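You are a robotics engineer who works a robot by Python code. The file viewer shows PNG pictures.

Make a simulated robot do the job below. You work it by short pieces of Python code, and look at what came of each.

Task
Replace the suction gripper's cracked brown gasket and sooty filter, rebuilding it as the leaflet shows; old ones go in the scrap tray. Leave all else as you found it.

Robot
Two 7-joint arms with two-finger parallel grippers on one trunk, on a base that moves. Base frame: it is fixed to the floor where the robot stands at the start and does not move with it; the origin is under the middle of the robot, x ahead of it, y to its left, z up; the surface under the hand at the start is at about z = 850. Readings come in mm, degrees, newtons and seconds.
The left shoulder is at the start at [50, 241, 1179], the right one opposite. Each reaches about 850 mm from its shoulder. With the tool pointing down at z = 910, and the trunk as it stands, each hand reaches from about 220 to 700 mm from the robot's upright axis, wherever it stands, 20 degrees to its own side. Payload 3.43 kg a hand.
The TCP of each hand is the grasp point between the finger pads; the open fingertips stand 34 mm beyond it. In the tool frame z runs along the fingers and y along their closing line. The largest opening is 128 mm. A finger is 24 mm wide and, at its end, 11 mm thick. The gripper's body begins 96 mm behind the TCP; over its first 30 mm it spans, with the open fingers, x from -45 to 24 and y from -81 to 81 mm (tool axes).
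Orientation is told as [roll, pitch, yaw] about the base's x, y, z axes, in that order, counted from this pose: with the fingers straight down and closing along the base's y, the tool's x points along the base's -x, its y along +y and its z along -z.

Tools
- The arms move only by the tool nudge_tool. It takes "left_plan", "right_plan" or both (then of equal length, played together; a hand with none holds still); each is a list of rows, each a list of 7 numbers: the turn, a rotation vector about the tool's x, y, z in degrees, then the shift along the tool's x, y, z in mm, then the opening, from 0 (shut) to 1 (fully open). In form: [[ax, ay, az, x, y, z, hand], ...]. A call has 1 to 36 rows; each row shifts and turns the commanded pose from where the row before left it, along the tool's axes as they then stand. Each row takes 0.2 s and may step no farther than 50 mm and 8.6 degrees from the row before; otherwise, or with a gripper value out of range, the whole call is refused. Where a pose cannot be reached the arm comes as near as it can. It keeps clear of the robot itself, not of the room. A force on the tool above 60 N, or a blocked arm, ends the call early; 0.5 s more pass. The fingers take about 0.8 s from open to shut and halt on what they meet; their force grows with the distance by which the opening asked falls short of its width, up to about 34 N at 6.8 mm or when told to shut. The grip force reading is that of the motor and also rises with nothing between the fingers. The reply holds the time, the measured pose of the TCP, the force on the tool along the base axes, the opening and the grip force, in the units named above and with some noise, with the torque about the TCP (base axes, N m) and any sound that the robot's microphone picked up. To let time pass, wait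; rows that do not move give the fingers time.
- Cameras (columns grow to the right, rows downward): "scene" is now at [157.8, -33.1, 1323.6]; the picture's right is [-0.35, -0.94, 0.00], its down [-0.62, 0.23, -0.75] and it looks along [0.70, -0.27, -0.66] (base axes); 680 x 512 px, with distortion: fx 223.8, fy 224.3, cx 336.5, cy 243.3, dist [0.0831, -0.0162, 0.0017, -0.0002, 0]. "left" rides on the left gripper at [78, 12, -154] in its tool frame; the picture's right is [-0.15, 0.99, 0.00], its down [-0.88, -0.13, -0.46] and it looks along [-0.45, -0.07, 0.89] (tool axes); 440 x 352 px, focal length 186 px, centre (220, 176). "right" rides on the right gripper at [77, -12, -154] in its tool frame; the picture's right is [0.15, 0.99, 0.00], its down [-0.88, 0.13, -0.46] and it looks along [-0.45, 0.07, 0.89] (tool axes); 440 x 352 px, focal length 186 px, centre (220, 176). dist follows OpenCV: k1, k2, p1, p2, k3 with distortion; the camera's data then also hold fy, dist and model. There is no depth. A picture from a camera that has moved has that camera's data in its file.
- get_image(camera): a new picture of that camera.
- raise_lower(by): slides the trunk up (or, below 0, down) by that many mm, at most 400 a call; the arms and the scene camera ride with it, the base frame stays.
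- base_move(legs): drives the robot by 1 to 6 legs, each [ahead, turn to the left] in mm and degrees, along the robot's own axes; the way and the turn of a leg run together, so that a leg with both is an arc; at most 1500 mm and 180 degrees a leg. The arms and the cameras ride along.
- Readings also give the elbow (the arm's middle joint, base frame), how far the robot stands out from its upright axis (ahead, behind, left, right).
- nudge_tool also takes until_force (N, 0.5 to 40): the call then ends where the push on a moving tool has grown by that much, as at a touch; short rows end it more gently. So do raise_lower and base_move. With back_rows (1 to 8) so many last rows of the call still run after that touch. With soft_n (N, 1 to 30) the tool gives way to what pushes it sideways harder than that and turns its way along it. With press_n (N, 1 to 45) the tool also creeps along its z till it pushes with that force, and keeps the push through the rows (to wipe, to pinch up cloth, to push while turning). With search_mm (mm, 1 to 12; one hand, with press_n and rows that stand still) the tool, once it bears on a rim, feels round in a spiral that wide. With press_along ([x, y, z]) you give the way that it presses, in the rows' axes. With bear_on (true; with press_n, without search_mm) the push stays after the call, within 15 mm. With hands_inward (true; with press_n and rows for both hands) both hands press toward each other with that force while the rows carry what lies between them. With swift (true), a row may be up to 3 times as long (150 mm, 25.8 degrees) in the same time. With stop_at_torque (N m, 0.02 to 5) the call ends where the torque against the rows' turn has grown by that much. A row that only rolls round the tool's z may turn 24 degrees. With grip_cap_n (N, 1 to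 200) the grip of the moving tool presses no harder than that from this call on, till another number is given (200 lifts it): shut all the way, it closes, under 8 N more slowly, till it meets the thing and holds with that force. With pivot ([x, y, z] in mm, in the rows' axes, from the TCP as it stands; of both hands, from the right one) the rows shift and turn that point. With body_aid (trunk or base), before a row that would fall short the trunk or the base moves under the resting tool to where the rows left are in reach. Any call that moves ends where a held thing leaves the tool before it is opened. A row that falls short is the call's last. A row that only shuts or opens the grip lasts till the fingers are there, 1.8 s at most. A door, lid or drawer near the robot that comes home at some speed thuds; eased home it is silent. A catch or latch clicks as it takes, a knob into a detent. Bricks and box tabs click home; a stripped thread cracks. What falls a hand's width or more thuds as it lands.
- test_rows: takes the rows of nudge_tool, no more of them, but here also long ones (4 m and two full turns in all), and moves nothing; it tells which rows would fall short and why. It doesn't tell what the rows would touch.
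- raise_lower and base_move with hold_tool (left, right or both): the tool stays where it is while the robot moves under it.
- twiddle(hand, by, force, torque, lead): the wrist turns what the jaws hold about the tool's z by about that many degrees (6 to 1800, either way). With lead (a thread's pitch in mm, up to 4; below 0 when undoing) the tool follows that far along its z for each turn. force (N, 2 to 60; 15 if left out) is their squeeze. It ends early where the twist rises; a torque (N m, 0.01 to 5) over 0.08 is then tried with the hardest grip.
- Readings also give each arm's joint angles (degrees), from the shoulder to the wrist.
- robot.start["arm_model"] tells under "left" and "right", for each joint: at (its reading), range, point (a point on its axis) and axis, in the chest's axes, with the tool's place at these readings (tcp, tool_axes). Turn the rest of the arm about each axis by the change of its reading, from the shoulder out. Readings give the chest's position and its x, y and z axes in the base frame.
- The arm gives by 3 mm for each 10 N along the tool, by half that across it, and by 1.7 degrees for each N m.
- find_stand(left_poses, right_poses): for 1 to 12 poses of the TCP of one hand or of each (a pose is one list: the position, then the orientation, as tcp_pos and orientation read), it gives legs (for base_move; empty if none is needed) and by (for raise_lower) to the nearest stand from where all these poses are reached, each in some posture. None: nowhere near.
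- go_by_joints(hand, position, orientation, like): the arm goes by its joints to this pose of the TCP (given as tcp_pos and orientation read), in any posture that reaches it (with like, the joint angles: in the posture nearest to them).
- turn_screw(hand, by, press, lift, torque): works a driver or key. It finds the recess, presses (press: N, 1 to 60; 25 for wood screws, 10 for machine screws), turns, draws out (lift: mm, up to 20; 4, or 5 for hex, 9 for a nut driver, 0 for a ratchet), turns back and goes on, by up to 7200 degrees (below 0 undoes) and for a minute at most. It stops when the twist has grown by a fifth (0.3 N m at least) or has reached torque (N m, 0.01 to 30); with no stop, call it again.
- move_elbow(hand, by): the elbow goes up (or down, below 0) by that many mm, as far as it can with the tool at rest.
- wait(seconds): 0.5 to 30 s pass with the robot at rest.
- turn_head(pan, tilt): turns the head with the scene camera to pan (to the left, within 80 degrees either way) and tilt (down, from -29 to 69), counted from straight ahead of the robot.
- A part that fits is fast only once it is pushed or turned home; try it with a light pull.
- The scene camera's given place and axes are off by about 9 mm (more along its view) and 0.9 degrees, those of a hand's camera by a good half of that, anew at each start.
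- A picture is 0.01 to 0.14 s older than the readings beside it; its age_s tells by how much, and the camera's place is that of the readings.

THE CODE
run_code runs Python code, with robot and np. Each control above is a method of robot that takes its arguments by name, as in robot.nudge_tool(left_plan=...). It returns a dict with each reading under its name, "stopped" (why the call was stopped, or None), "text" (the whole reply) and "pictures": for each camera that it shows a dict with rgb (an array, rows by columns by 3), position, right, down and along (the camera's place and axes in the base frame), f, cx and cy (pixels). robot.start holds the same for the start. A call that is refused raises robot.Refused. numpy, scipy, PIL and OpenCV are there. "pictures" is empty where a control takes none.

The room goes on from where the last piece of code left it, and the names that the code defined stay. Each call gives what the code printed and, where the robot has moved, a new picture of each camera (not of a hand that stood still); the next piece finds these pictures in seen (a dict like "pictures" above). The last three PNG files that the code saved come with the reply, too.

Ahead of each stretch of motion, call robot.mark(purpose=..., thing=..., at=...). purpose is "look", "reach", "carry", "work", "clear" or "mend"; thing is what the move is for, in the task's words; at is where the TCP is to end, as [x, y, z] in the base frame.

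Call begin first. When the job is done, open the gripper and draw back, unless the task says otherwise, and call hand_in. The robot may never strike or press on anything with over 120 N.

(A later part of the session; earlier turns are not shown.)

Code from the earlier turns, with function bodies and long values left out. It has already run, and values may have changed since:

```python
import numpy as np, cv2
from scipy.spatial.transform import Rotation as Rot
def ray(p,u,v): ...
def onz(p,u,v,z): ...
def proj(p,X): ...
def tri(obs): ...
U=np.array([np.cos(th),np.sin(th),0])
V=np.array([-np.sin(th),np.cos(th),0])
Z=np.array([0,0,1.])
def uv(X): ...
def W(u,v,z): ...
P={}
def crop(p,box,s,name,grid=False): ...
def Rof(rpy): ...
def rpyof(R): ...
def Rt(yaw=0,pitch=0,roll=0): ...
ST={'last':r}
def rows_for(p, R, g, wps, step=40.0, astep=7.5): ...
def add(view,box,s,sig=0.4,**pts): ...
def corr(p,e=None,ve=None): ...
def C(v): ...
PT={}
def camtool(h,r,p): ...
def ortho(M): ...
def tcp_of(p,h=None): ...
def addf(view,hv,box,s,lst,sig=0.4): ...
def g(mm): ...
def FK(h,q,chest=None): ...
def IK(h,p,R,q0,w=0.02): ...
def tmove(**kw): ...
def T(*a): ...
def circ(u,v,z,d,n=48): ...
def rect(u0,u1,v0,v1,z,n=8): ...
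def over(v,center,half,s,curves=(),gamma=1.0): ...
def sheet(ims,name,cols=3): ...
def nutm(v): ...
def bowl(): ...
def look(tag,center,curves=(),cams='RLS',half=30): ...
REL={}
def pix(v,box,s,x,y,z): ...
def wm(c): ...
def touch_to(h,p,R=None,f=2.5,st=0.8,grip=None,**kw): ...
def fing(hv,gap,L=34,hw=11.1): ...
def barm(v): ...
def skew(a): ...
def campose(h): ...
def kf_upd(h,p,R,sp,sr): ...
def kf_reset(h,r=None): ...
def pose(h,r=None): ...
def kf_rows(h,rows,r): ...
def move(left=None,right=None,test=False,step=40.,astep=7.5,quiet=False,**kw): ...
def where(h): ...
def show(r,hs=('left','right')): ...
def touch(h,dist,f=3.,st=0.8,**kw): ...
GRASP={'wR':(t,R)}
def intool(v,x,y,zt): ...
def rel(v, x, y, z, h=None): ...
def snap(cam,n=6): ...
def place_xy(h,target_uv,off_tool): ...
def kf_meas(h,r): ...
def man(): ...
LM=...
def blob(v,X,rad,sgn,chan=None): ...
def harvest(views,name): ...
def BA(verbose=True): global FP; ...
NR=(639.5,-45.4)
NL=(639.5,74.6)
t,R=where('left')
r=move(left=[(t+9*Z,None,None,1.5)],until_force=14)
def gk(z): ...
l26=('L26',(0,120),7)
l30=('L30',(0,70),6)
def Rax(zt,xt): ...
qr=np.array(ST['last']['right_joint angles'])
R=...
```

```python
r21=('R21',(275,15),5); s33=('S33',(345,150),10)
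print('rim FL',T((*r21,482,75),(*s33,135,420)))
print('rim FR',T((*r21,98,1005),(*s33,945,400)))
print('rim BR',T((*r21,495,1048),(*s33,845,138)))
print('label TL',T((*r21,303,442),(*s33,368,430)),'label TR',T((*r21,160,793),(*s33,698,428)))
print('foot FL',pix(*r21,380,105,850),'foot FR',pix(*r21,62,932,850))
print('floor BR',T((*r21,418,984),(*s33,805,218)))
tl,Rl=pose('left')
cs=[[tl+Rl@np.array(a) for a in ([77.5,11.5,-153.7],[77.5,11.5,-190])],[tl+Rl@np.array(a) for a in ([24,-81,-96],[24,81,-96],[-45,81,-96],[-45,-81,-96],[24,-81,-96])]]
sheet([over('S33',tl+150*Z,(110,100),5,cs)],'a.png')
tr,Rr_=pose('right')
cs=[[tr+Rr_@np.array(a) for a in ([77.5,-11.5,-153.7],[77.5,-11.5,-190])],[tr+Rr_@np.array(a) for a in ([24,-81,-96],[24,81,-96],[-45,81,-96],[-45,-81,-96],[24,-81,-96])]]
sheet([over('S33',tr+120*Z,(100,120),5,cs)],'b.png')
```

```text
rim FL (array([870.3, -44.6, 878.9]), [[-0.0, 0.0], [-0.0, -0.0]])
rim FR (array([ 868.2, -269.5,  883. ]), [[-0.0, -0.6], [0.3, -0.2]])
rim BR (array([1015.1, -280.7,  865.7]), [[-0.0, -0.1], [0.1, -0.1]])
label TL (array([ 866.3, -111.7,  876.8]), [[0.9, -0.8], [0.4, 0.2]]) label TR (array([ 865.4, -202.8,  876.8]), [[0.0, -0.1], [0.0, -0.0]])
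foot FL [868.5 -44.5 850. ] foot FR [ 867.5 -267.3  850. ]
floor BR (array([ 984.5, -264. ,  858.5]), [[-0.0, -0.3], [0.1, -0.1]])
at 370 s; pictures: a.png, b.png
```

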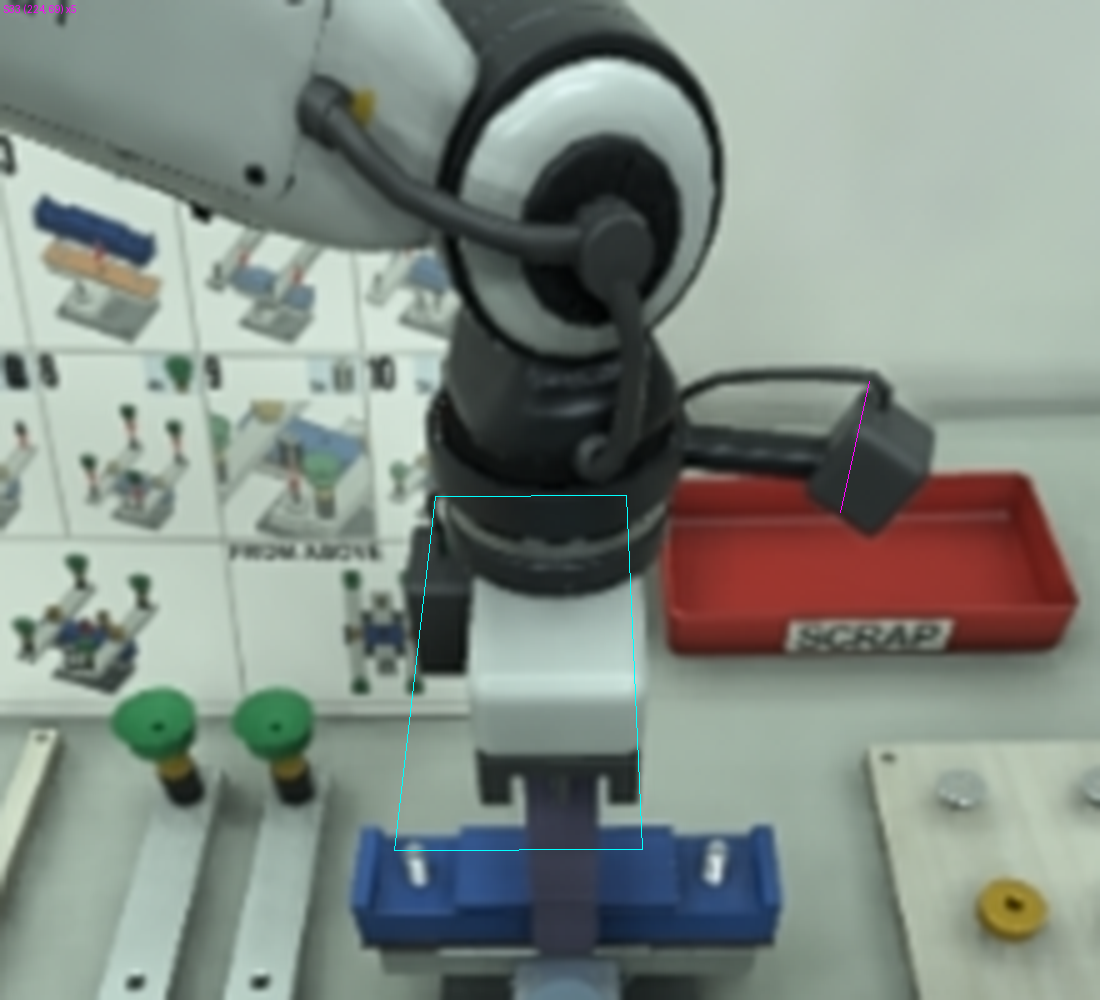

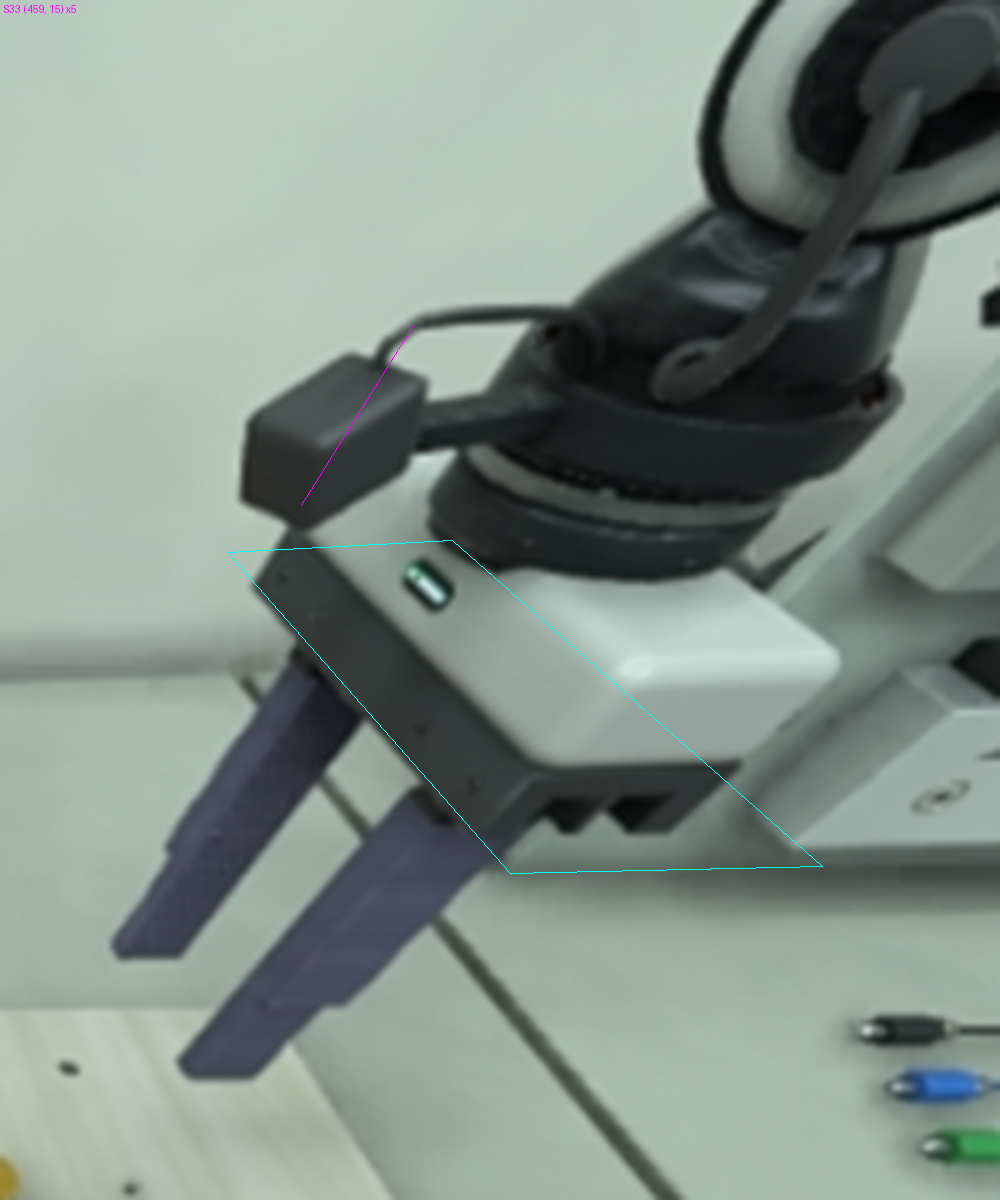

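```python
def Rtilt(alpha,yaw,roll=0,hd=0):
    # tool down with given yaw, then tilted toward +v by alpha, toward +u by roll, then turned about the vertical by hd
    return Rot.from_rotvec(Z*hd,degrees=True).as_matrix()@Rot.from_rotvec(-V*roll,degrees=True).as_matrix()@Rot.from_rotvec(U*alpha,degrees=True).as_matrix()@Rt(yaw)
def tipw(tip,R,gr=None,st=None,L=35.):
    w=(W(*tip)-L*R[:,2],R,gr); return w if st is None else w+(st,)
RG=Rtilt(45,-270); print(uv(RG[:,2]),uv(RG[:,0]))
wr=[tipw((668,-250,980),Rtilt(12,-150),g(56)),tipw((652,-190,985),Rtilt(27,-210),g(60)),tipw((639.5,-105,985),RG,g(60)),tipw((639.5,-50,953),RG,g(60),20)]
robot.mark(purpose="reach",thing="cracked brown gasket",at=tipw((639.5,-14,917),RG)[0].tolist())
r=tmove(right=wr,astep=8); t,R=where('right'); print(uv(t+35*R[:,2]))
P['R34']=snap('right');P['S34']=snap('scene');P['L34']=snap('left')
cs=[rect(617.5,661.5,-70.4,99.6,921.3),rect(619.5,659.5,-70.4,99.6,947.7),rect(623.5,655.5,-65,94,910)]
sheet([over('R34',W(639.5,-50,925),(60,60),6),over('R34',W(639.5,-50,925),(60,60),6,cs)],'a.png')
```

```text
[ 0.   0.7 -0.7] [-0.  -0.7 -0.7]
28 rows; every row is in reach
t 376.0 stopped: None
  right uvz [639.2 -74.8 977.6] rpy [  0.2 -44.9  90. ] Fuvz [-0.8 -0.5  1. ] mean None T [0.02, 0.02, -0.03] gap 59.7 gf 0.1 q [82, 55, -87, 111, -66, 53, 135]
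  est right [639.5 -74.7 977.6] [0.03, -44.98, 90.0]  cam [639.8 -74.4 977.4]
[639.5 -50.  952.9]
at 376 s; pictures: scene, right, a.png
```

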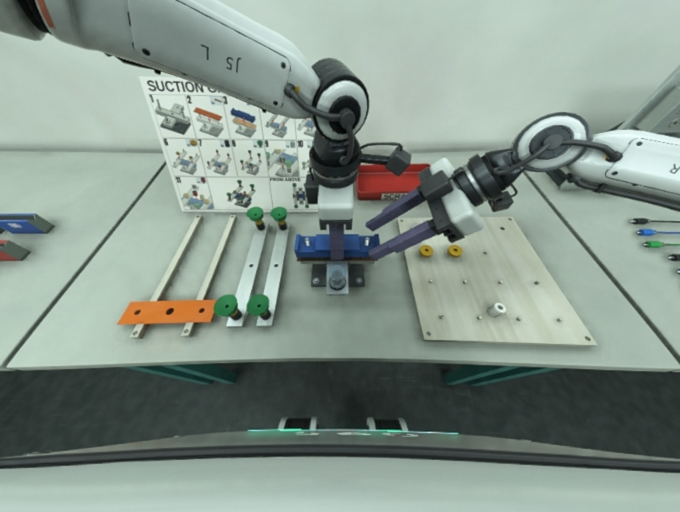

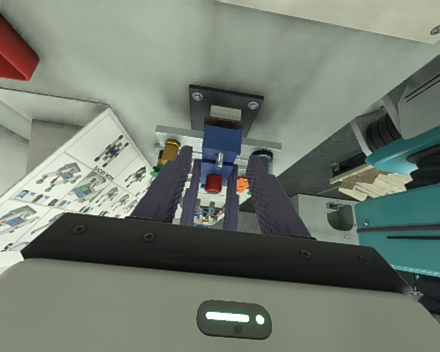

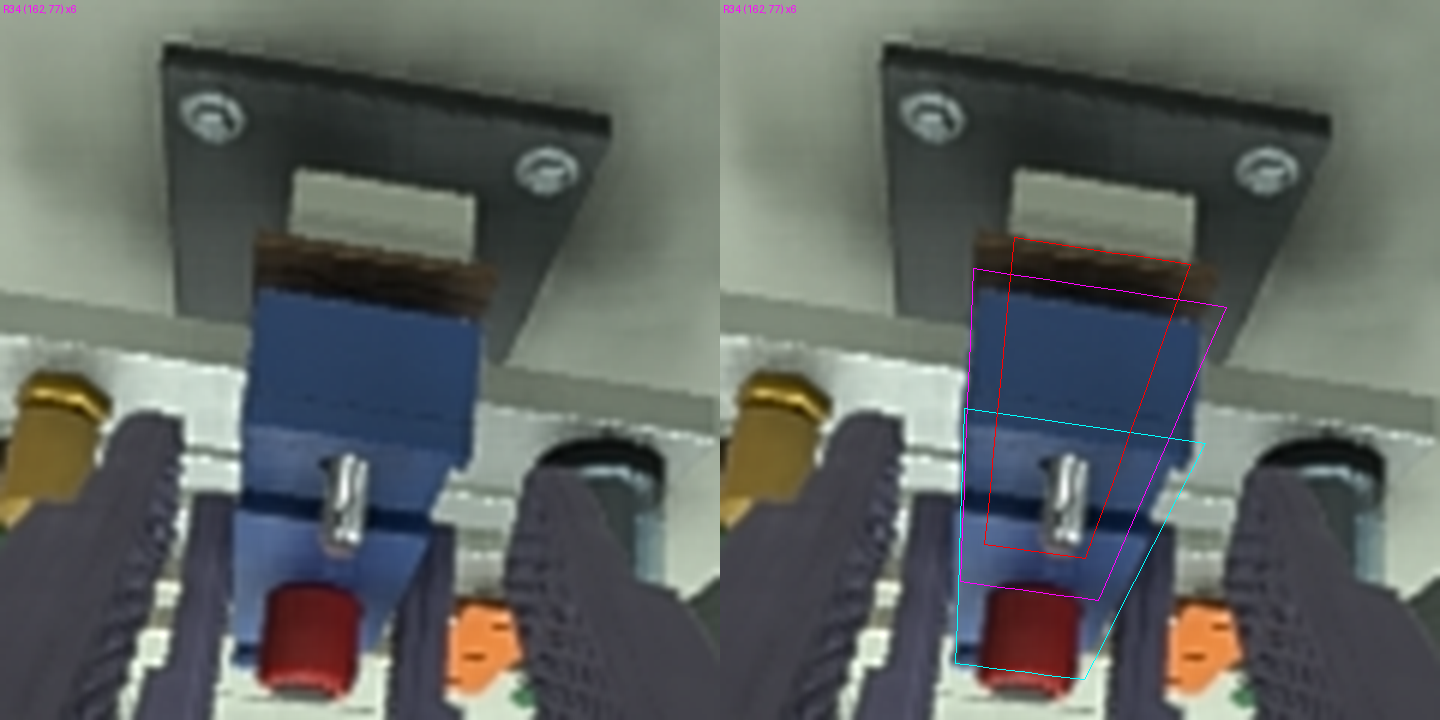

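```python
P['R34']=snap('right',16);P['S34']=snap('scene',16)
cs=[rect(617.5,661.5,-70.4,99.6,910.2),rect(617.5,661.5,-70.4,99.6,912.5),rect(619.5,659.5,-70.4,99.6,921.5)]
sheet([over('R34',W(639.5,-70,915),(30,24),12,gamma=0.6),over('R34',W(639.5,-70,915),(30,24),12,cs,gamma=0.6)],'a.png')
sheet([over('S33',W(639.5,14,925),(55,22),12,gamma=0.6),over('S34',W(639.5,14,925),(55,22),12,gamma=0.6)],'b.png',1)
```

```text
at 376 s; pictures: a.png, b.png
```

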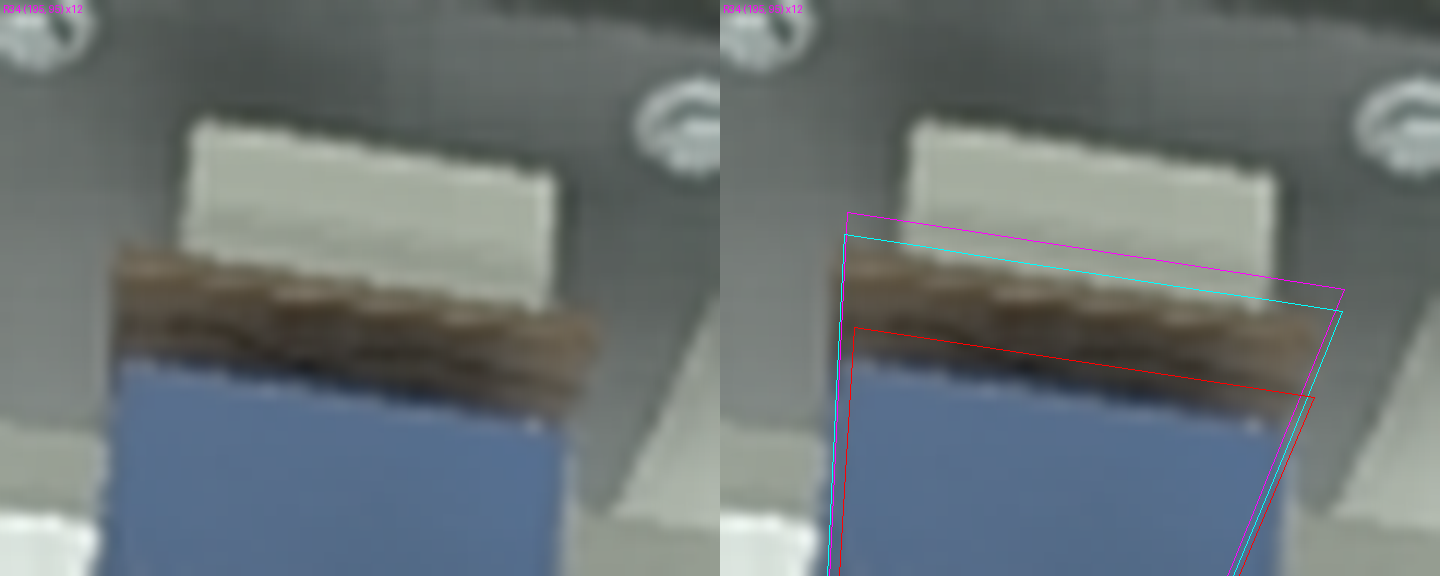

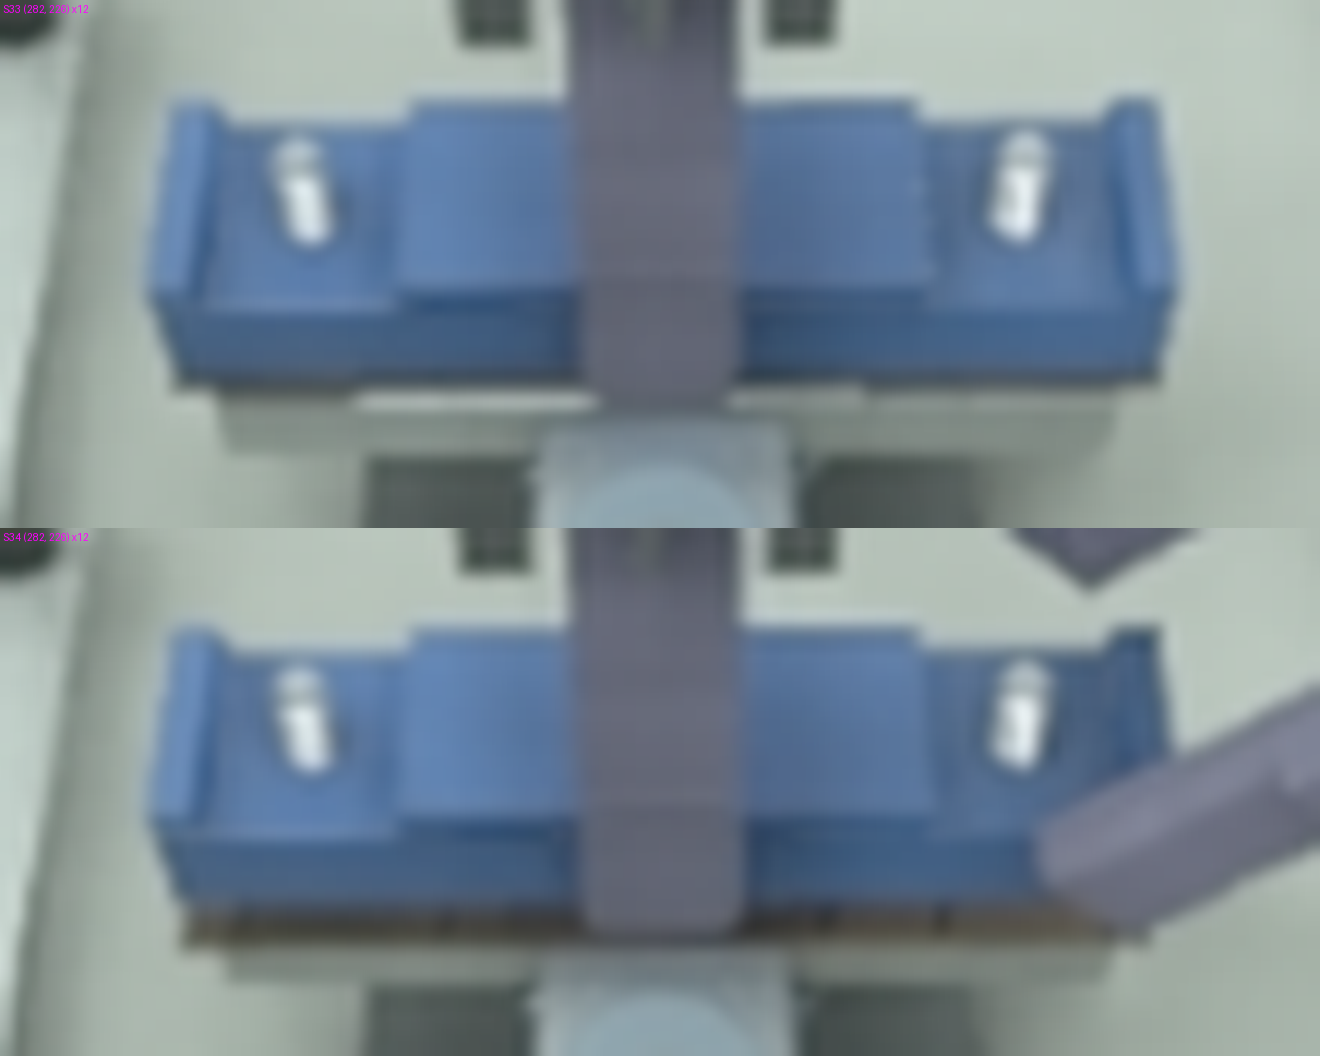

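```python
t,R=pose('left'); tt=uv(t)
robot.mark(purpose="carry",thing="blue block",at=W(650,344.6,907).tolist())
r=move(left=[(t+48*Z,None,None,3.5)],until_force=10); where('left')
P['R35']=snap('right');P['S35']=snap('scene');P['L35']=snap('left')
sheet([over('R35',W(639.5,-30,945),(60,70),5,gamma=0.8),over('S35',W(639.5,14,940),(60,50),7,gamma=0.7)],'a.png')
```

```text
t 379.3 stopped: None
  left uvz [ 640.5   14.3 1012.7] rpy [ 0.3 -0.1 90.1] Fuvz [ 0.2 -0.2 -3.7] mean None T [0.0, -0.01, 0.03] gap 39.6 gf 33.4 q [124, 9, -119, 93, -55, 69, -21]
  est left [ 639.5   14.8 1013.7] [0.1, -0.07, 90.06]  cam [ 639.4   13.2 1014.3]
at 379 s; pictures: scene, left, a.png
```

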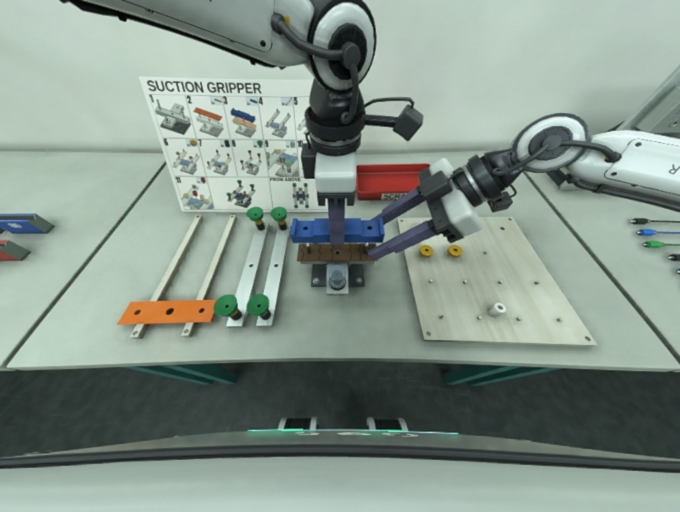

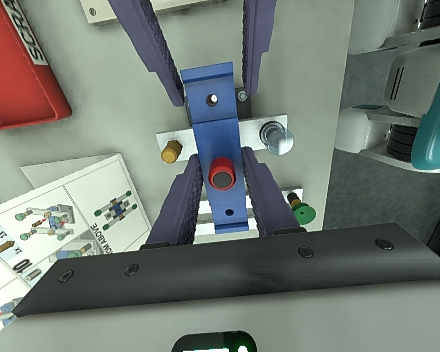

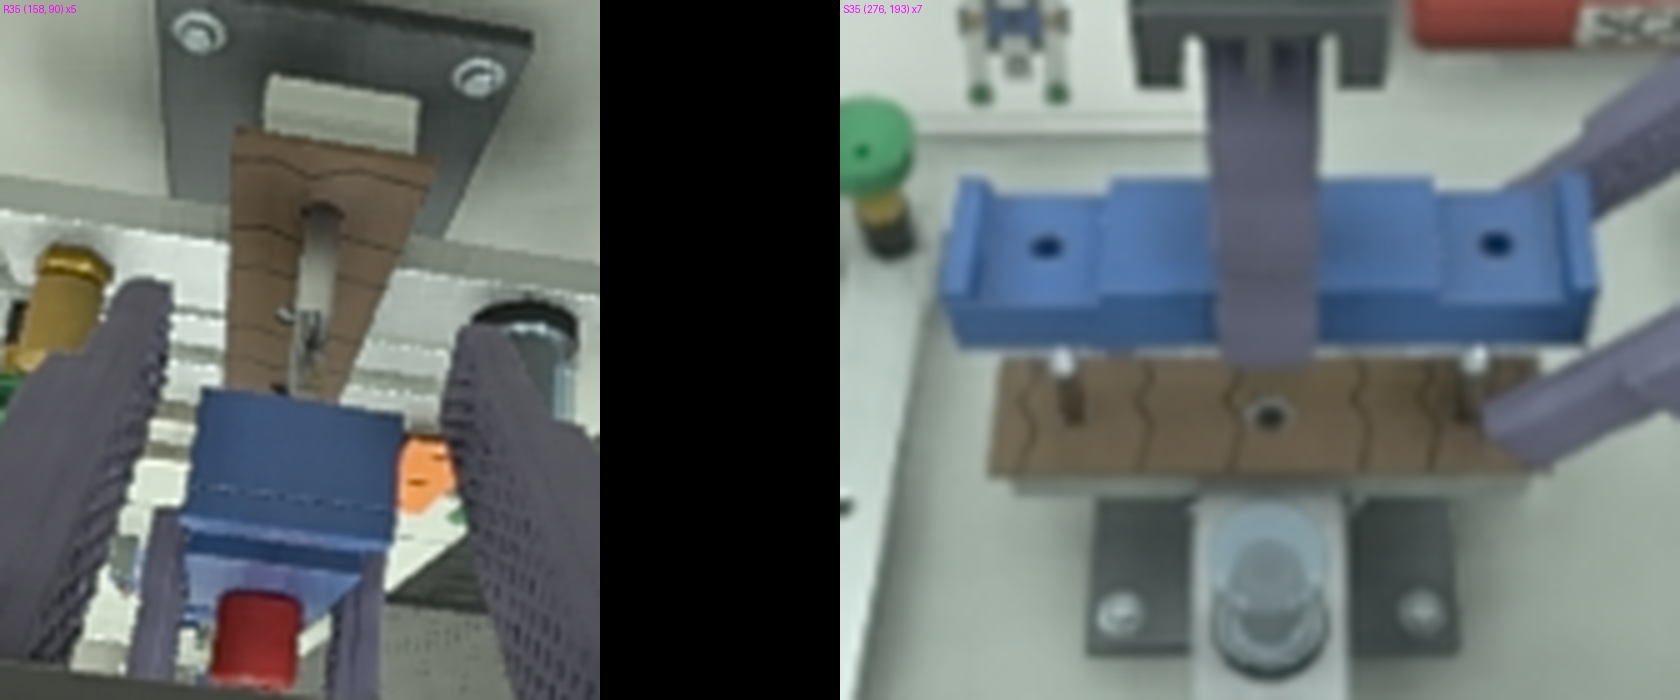

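```python
t,R=pose('left'); tt=uv(t)
r=tmove(left=[(W(tt[0],30,1020),R,None,16),(W(645,200,1005),R,None,34),(W(650,330,965),R,None,34),(W(650,345,940),R,None,25),(W(650,345,913),R,None,14)]); where('left')
r=touch('left',11,f=5.5,st=0.9)
REL['man']=pose('left'); P['L36']=snap('left'); P['R36']=snap('right',12); P['S36']=snap('scene')
def resid(v,names=None):
    out=[]
    for n,(rad,sgn) in LM.items():
        if names and n not in names: continue
        b=blob(v,PT[n],rad,sgn,0 if n in('red','gL','gM','gR') else None)
        if b: print(' ',v,n,np.round(b[0]-b[1],2).tolist()); out.append((n,b[0]))
    return out
resid('R36',['kFR','kBR','kFL','kBL'])
cs=[rect(617.5,661.5,-70.4,99.6,912.5),circ(*NR,958.7,6),circ(*NL,958.7,6),circ(*NR,912.5,9),circ(*uv(PT['kFR']),11),circ(*uv(PT['kBR']),11)]
sheet([over('R36',W(639.5,-45,915),(50,60),7,gamma=0.8),over('R36',W(639.5,-45,915),(50,60),7,cs,gamma=0.8)],'a.png')
```

```text
17 rows; every row is in reach
t 383.1 stopped: None
  left uvz [650.8 345.2 912.4] rpy [ 0.  -0.1 90.2] Fuvz [-0.4 -0.1 -4. ] mean None T [0.0, -0.01, 0.02] gap 39.6 gf 34.1 q [112, 63, -124, 106, -84, 74, -50]
  est left [649.9 345.  913.1] [0.1, -0.08, 90.07]  cam [649.2 344.3 913.9]
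t 386.1 stopped: stopped in row 12 (left hand): the force on the tool changed by as much as was asked; the commanded pose now lies on the row's line, as far along as the tool got
  left uvz [650.3 345.5 905.1] rpy [ 0.1 -0.1 90.2] Fuvz [ 0.1  0.1 -2.5] mean None T [-0.02, -0.01, 0.0] gap 39.6 gf 34.1 q [109, 63, -121, 105, -85, 74, -50]
  est left [649.9 344.9 905.6] [0.1, -0.08, 90.08]  cam [649.5 344.2 906. ]
  R36 kFR [-0.7, 1.87]
  R36 kBR [-0.37, 2.09]
at 386 s; pictures: scene, left, a.png
```

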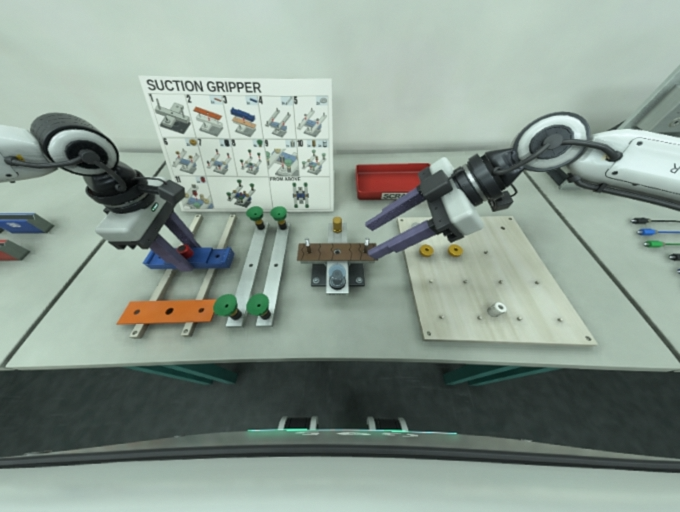

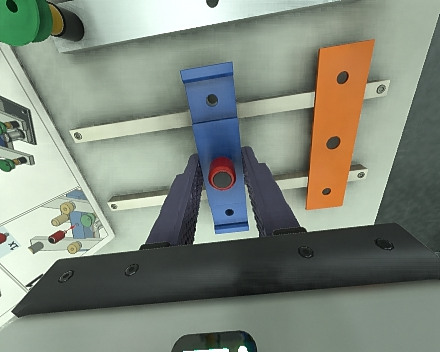

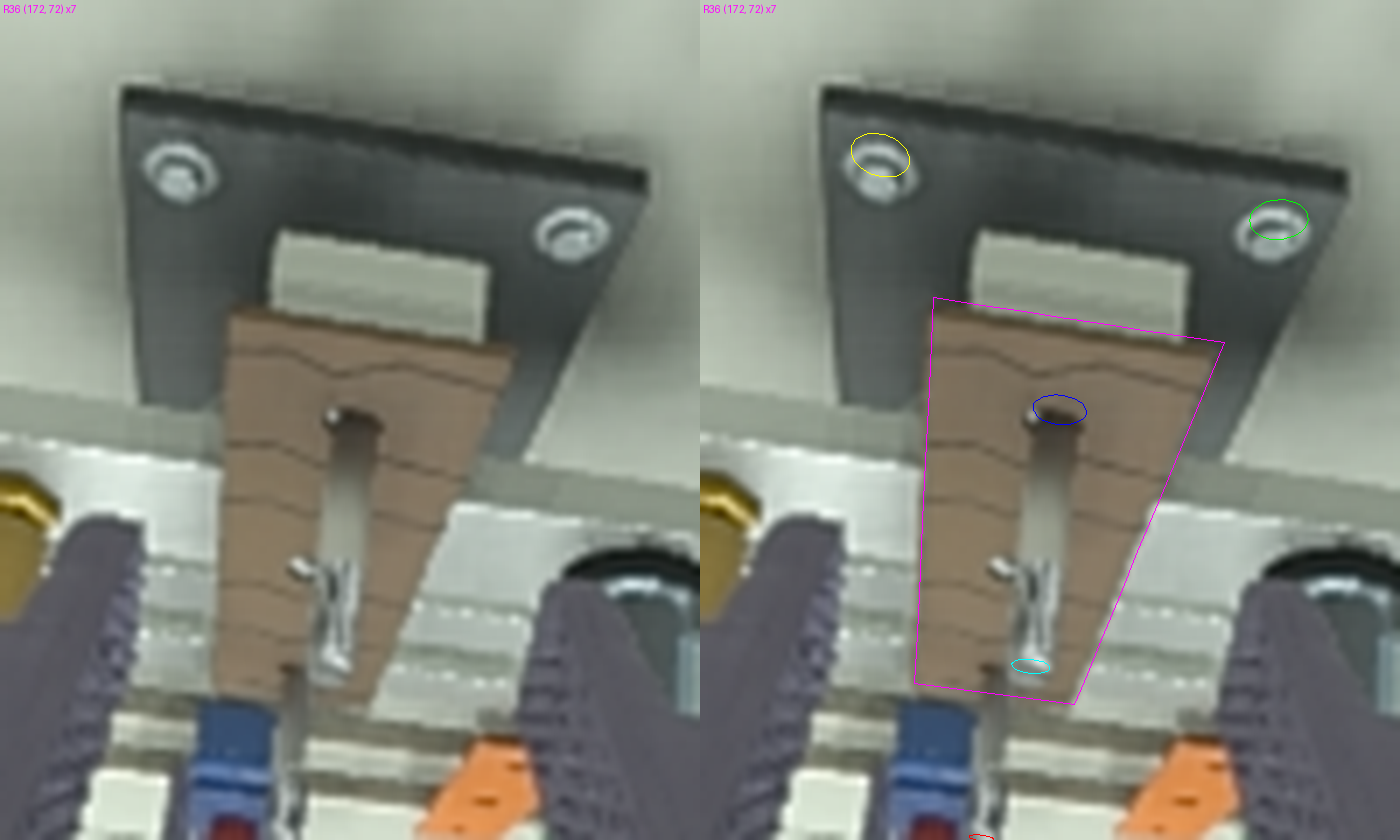

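```python
t,R=REL['man']
robot.mark(purpose="clear",thing="blue block",at=(t+55*Z).tolist())
r=move(left=[(None,None,g(54))],quiet=True)
GN=(534.5,344.7)
robot.mark(purpose="reach",thing="cracked brown gasket",at=tipw((640,-22,908),RG)[0].tolist())
r=tmove(left=[(t+50*Z,None,None,18),(W(625,345,975),Rt(90),g(56)),(W(550,345,965),Rt(90),g(56)),(W(*GN,945),Rt(90),g(56)),(W(*GN,925),Rt(90),g(56),12)],
        right=[tipw((640,-30,920),RG,g(56),10),tipw((640,-22,908),RG,g(56),6)]); where('left'); where('right')
P['R37']=snap('right');P['L37']=snap('left');P['S37']=snap('scene')
resid('L37')
cs=[rect(617.5,661.5,-70.4,99.6,914.5)]+fing('R37',56,35)
sheet([over('R37',W(639.5,-25,915),(50,50),7,cs,gamma=0.8),over('S37',W(639.5,-25,915),(35,35),10,cs,gamma=0.8)],'a.png')
cs=[rect(512.5,556.5,259.7,429.7,864.8)]+[circ(*uv(PT[n]),9) for n in ('gL','gM','gR')]
sheet([over('L37',W(534.5,330,865),(50,90),5),over('L37',W(534.5,330,865),(50,90),5,cs)],'b.png')
```

```text
9 rows; every row is in reach
t 389.2 stopped: None
  left uvz [533.5 346.9 925.3] rpy [-0.1 -0.1 90.2] Fuvz [-0.6  0.9  0.4] mean None T [0.02, 0.05, 0.03] gap 55.8 gf 0.1 q [113, 84, -118, 131, -92, 84, -43]
  right uvz [638.2 -46.1 932.3] rpy [  0.1 -44.9  90.1] Fuvz [ 0.2  0.2 -0.5] mean None T [0.04, 0.02, 0.03] gap 55.9 gf 0.1 q [78, 50, -90, 109, -71, 47, 137]
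  est left [533.8 345.  925.7] [0.01, -0.02, 90.03]  cam [531.5 345.3 927.1]
  est right [639.6 -46.8 932.8] [0.02, -44.98, 90.03]  cam [638.9 -47.4 933.7]
  L37 gL [-0.14, -0.39]
  L37 gM [-0.21, -0.15]
  L37 gR [-0.02, 0.3]
  L37 bBL [0.93, -0.75]
  L37 bFL [0.59, -0.4]
  L37 bFR [-0.22, 0.22]
at 389 s; pictures: scene, right, left, a.png, b.png
```

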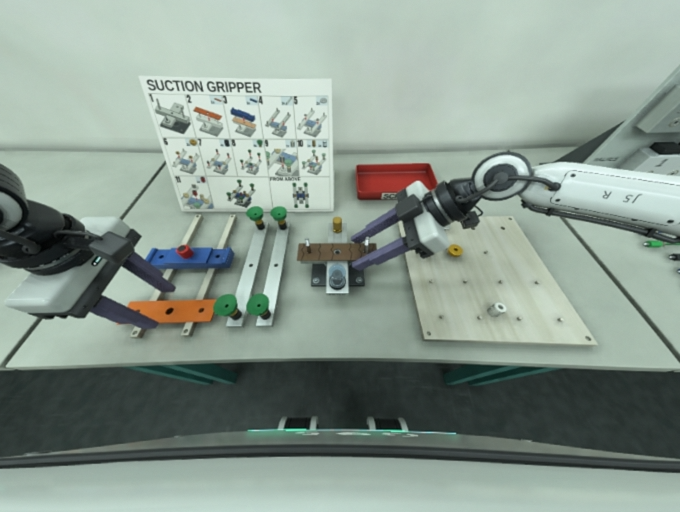

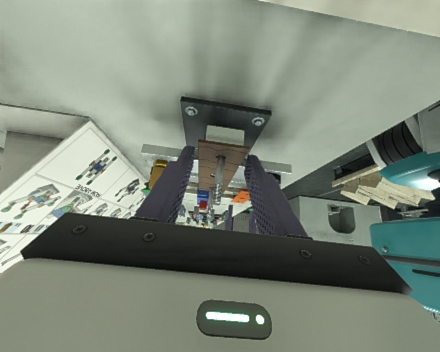

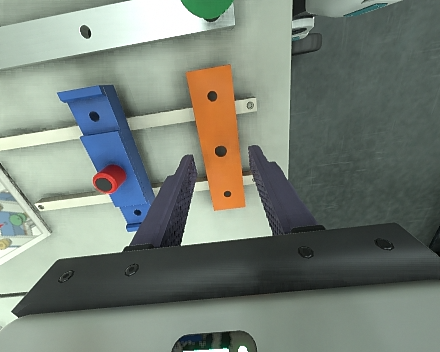

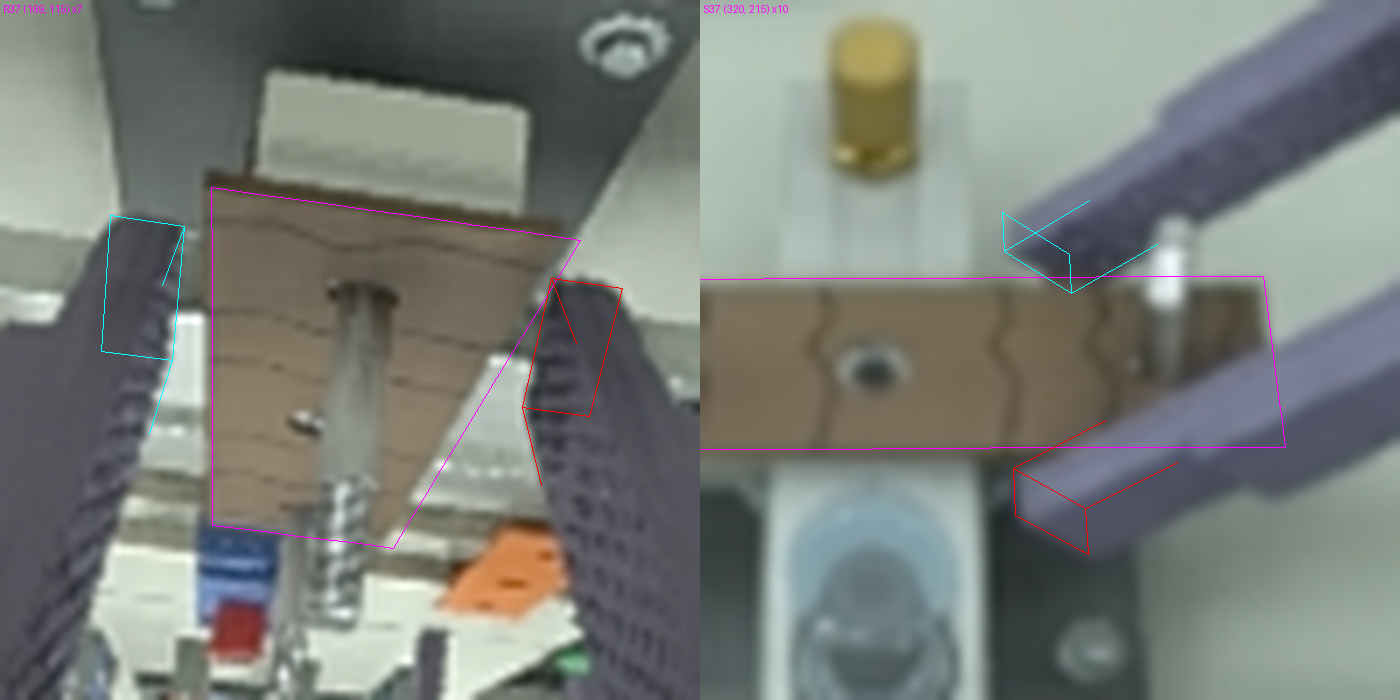

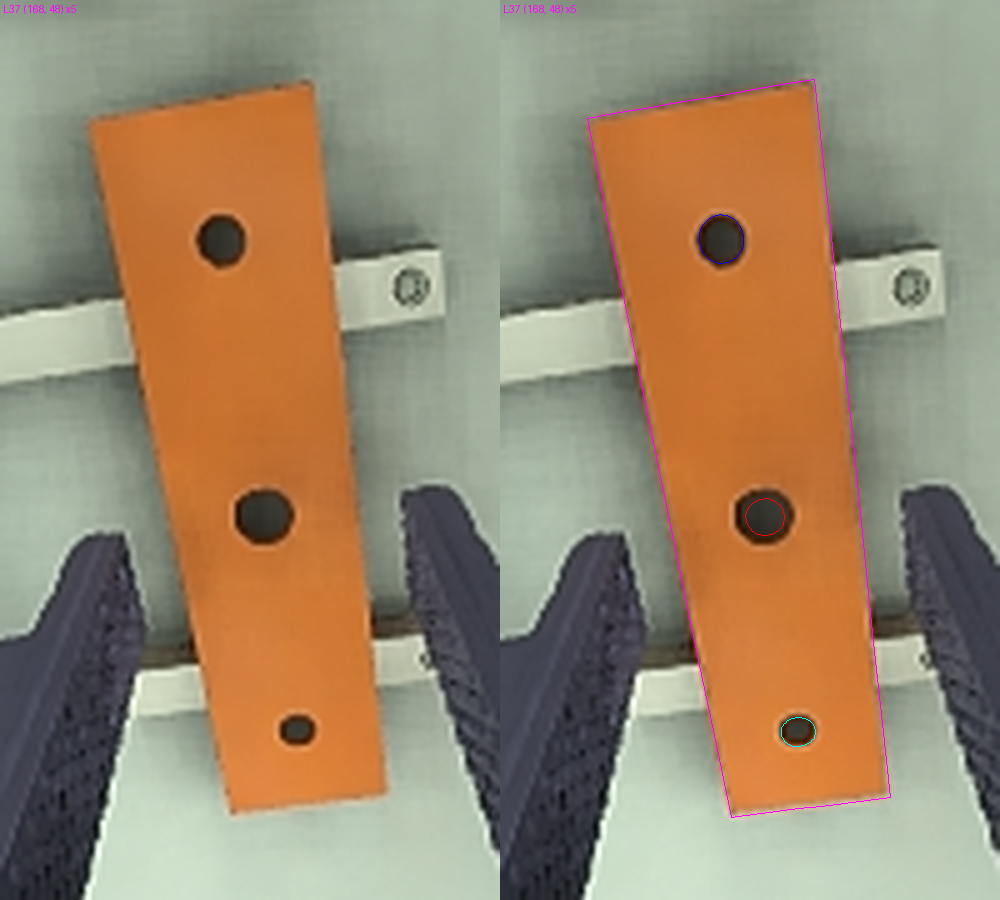

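```python
t,R=pose('right')
r=move(right=[(t+0.8*U,None,g(38))]); t,R=where('right')
assert 39<r['right_finger_gap']<46
robot.mark(purpose="carry",thing="cracked brown gasket",at=W(905,-215,900).tolist())
r=move(right=[(t+8*Z,None,None,2),(t+58*Z,None,None,4)],until_force=7); where('right')
P['R38']=snap('right');P['S38']=snap('scene')
sheet([over('R38',W(639.5,-25,955),(50,70),5,gamma=0.8),over('S38',W(639.5,0,945),(55,45),8,gamma=0.8)],'a.png')
```

```text
t 389.7 stopped: None
  right uvz [639.9 -47.4 931.6] rpy [  0.2 -45.   90. ] Fuvz [1.1 0.2 1. ] mean None T [0.03, 0.02, -0.01] gap 43.3 gf 18.5 q [78, 50, -90, 109, -71, 47, 136]
  est right [640.4 -47.  932.7] [0.03, -44.97, 90.04]  cam [640.9 -47.7 932.7]
t 393.5 stopped: None
  right uvz [640.8 -47.7 991.3] rpy [  0.1 -44.8  90.1] Fuvz [-0.3 -0.5 -0.1] mean None T [0.0, -0.01, 0.01] gap 43.0 gf 26.3 q [84, 50, -86, 111, -68, 53, 141]
  est right [640.5 -47.  990.8] [0.05, -44.96, 90.05]  cam [641.2 -47.1 991.2]
at 394 s; pictures: scene, right, a.png
```

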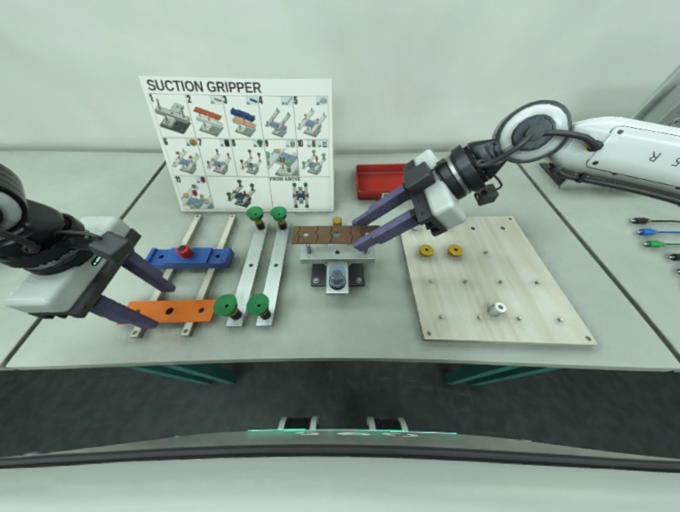

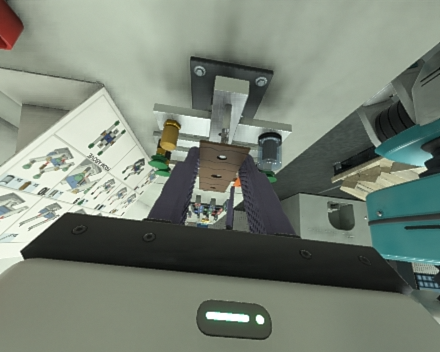

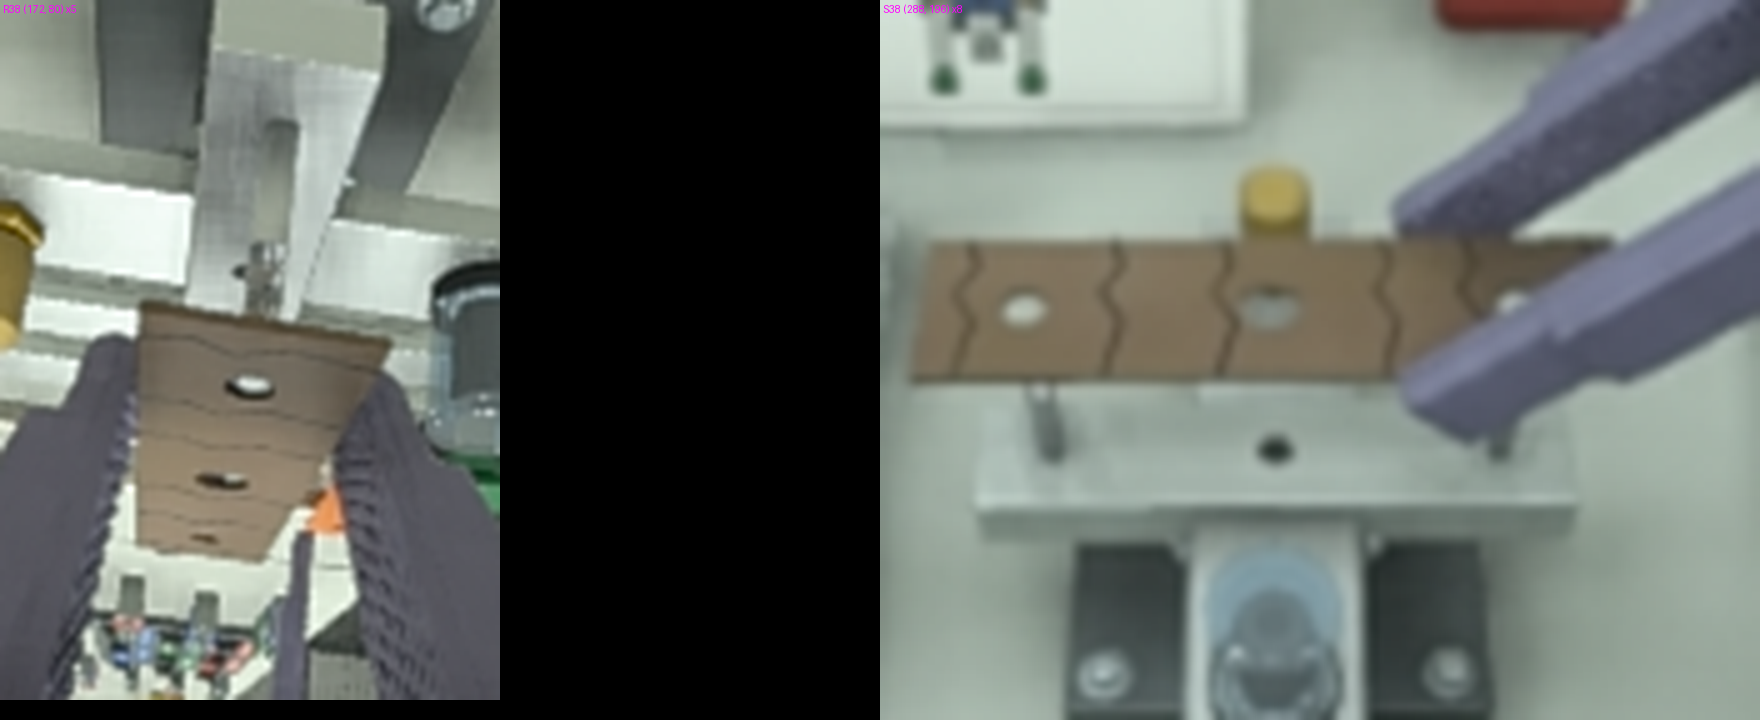

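```python
t0,R0_=pose('right'); gc=W(640.5,14.6,971.5); gct=R0_.T@(gc-t0)
gpts=np.array([R0_.T@(W(640.5+a,14.6+b,971.5)-t0) for a in (-22,22) for b in np.linspace(-85,85,18)])
def fpts(gap):
    out=[]
    for z in np.arange(37,-95,-4.):
        th=11 if z>12 else 17+(12-z)*0.06
        for s in (-1,1):
            for x in (-12,12):
                for y in (gap/2,gap/2+th): out.append([x,s*y,z])
    for x in (-45,24):
        for y in (-81,0,81): out.append([x,y,-96]); out.append([x,y,-130])
    for d in (-20,20): out+= [[100,-11+d,-160],[85,-11+d,-145]]
    return np.array(out)
def trayclear(pts):
    q=np.array([uv(p) for p in pts]); u_,v_,z_=q.T
    du=np.abs(u_-927)-59; dv=np.abs(v_+157)-113
    d=np.where((du<0)&(dv<0),-np.maximum(du,dv),np.hypot(np.maximum(du,0),np.maximum(dv,0)))-2
    wall=np.hypot(np.maximum(d,0),np.maximum(z_-882,0))
    return min(wall.min(),(z_-855).min())
sh=np.array(ST['last']['chest position'])+W(50,-241,0)
best=[]
FPT=fpts(54)
for al in (30,35,40,45):
  for roll in (8,12,16,20,24):
    for hd in (0,-6,-12,-18):
      R=Rtilt(al,-270,roll,hd)
      for uc in (925,932,939):
        for zc in (872,876,880,884,888,892):
            t=W(uc,-152,zc)-R@gct
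            if np.linalg.norm(t-236*R[:,2]-sh)>598: continue
            c1=trayclear(t+FPT@R.T); c2=trayclear(t+gpts@R.T)
            gq=np.array([uv(p) for p in t+gpts@R.T])
            if c1>6 and c2>3 and gq[:,0].max()<979 and gq[:,0].min()>877: best.append((zc,roll+abs(hd)*0.5,al,roll,hd,uc,round(c1,1),round(c2,1),round(np.linalg.norm(t-236*R[:,2]-sh)))); break
best.sort(); print(*best[:14],sep='\n')
```

```text
(884, 18.0, 35, 12, -12, 932, np.float64(8.7), np.float64(10.1), 595)
(884, 23.0, 35, 20, -6, 932, np.float64(8.5), np.float64(7.7), 587)
(884, 23.0, 35, 20, -6, 939, np.float64(8.9), np.float64(7.7), 594)
(884, 24.0, 35, 24, 0, 925, np.float64(6.5), np.float64(6.7), 588)
(884, 24.0, 35, 24, 0, 932, np.float64(6.6), np.float64(6.7), 594)
(884, 27.0, 35, 24, -6, 932, np.float64(6.6), np.float64(6.7), 574)
(884, 27.0, 35, 24, -6, 939, np.float64(6.6), np.float64(6.7), 580)
(888, 18.0, 30, 12, -12, 925, np.float64(7.5), np.float64(7.0), 584)
(888, 18.0, 30, 12, -12, 932, np.float64(14.1), np.float64(7.0), 591)
(888, 18.0, 35, 12, -12, 925, np.float64(6.9), np.float64(14.1), 588)
(888, 18.0, 40, 12, -12, 925, np.float64(6.0), np.float64(17.0), 593)
(888, 19.0, 30, 16, -6, 925, np.float64(11.4), np.float64(5.9), 586)
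(888, 19.0, 30, 16, -6, 932, np.float64(15.8), np.float64(5.9), 593)
(888, 19.0, 35, 16, -6, 925, np.float64(8.8), np.float64(12.8), 593)
at 394 s; pictures: none, as the robot has not moved
```

```python
def gw(c,R,st=None):
    w=(W(*c)-R@gct,R,None); return w if st is None else w+(st,)
RT=Rtilt(35,-270,15,-11); t=W(932,-152,886)-RT@gct
print(trayclear(t+FPT@RT.T),trayclear(t+gpts@RT.T),np.linalg.norm(t-236*RT[:,2]-sh))
robot.mark(purpose="carry",thing="cracked brown gasket",at=t.tolist())
wr=[gw((648,-15,985),Rtilt(45,-270),20),gw((740,-130,985),Rtilt(42,-270,4,-3)),gw((880,-152,960),Rtilt(37,-270,12,-9)),gw((928,-152,925),RT,25),gw((932,-152,886),RT,10)]
r=tmove(right=wr); where('right')
P['R39']=snap('right');P['S39']=snap('scene')
sheet([over('S39',W(927,-157,870),(60,40),10,gamma=0.8)],'a.png')
```

```text
8.583200997384587 11.120986078369242 587.3633267961
17 rows; every row is in reach
t 397.3 stopped: None
  right uvz [ 913.  -208.6  912.6] rpy [-18.2 -33.7  89.2] Fuvz [-0.3  0.   0.8] mean None T [-0.03, 0.01, -0.01] gap 43.0 gf 26.8 q [80, 28, -83, 39, -66, 61, 97]
  est right [ 913.4 -207.3  914.3] [-18.11, -33.67, 89.22]  cam [ 914.  -209.1  913.1]
at 397 s; pictures: scene, right, a.png
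```

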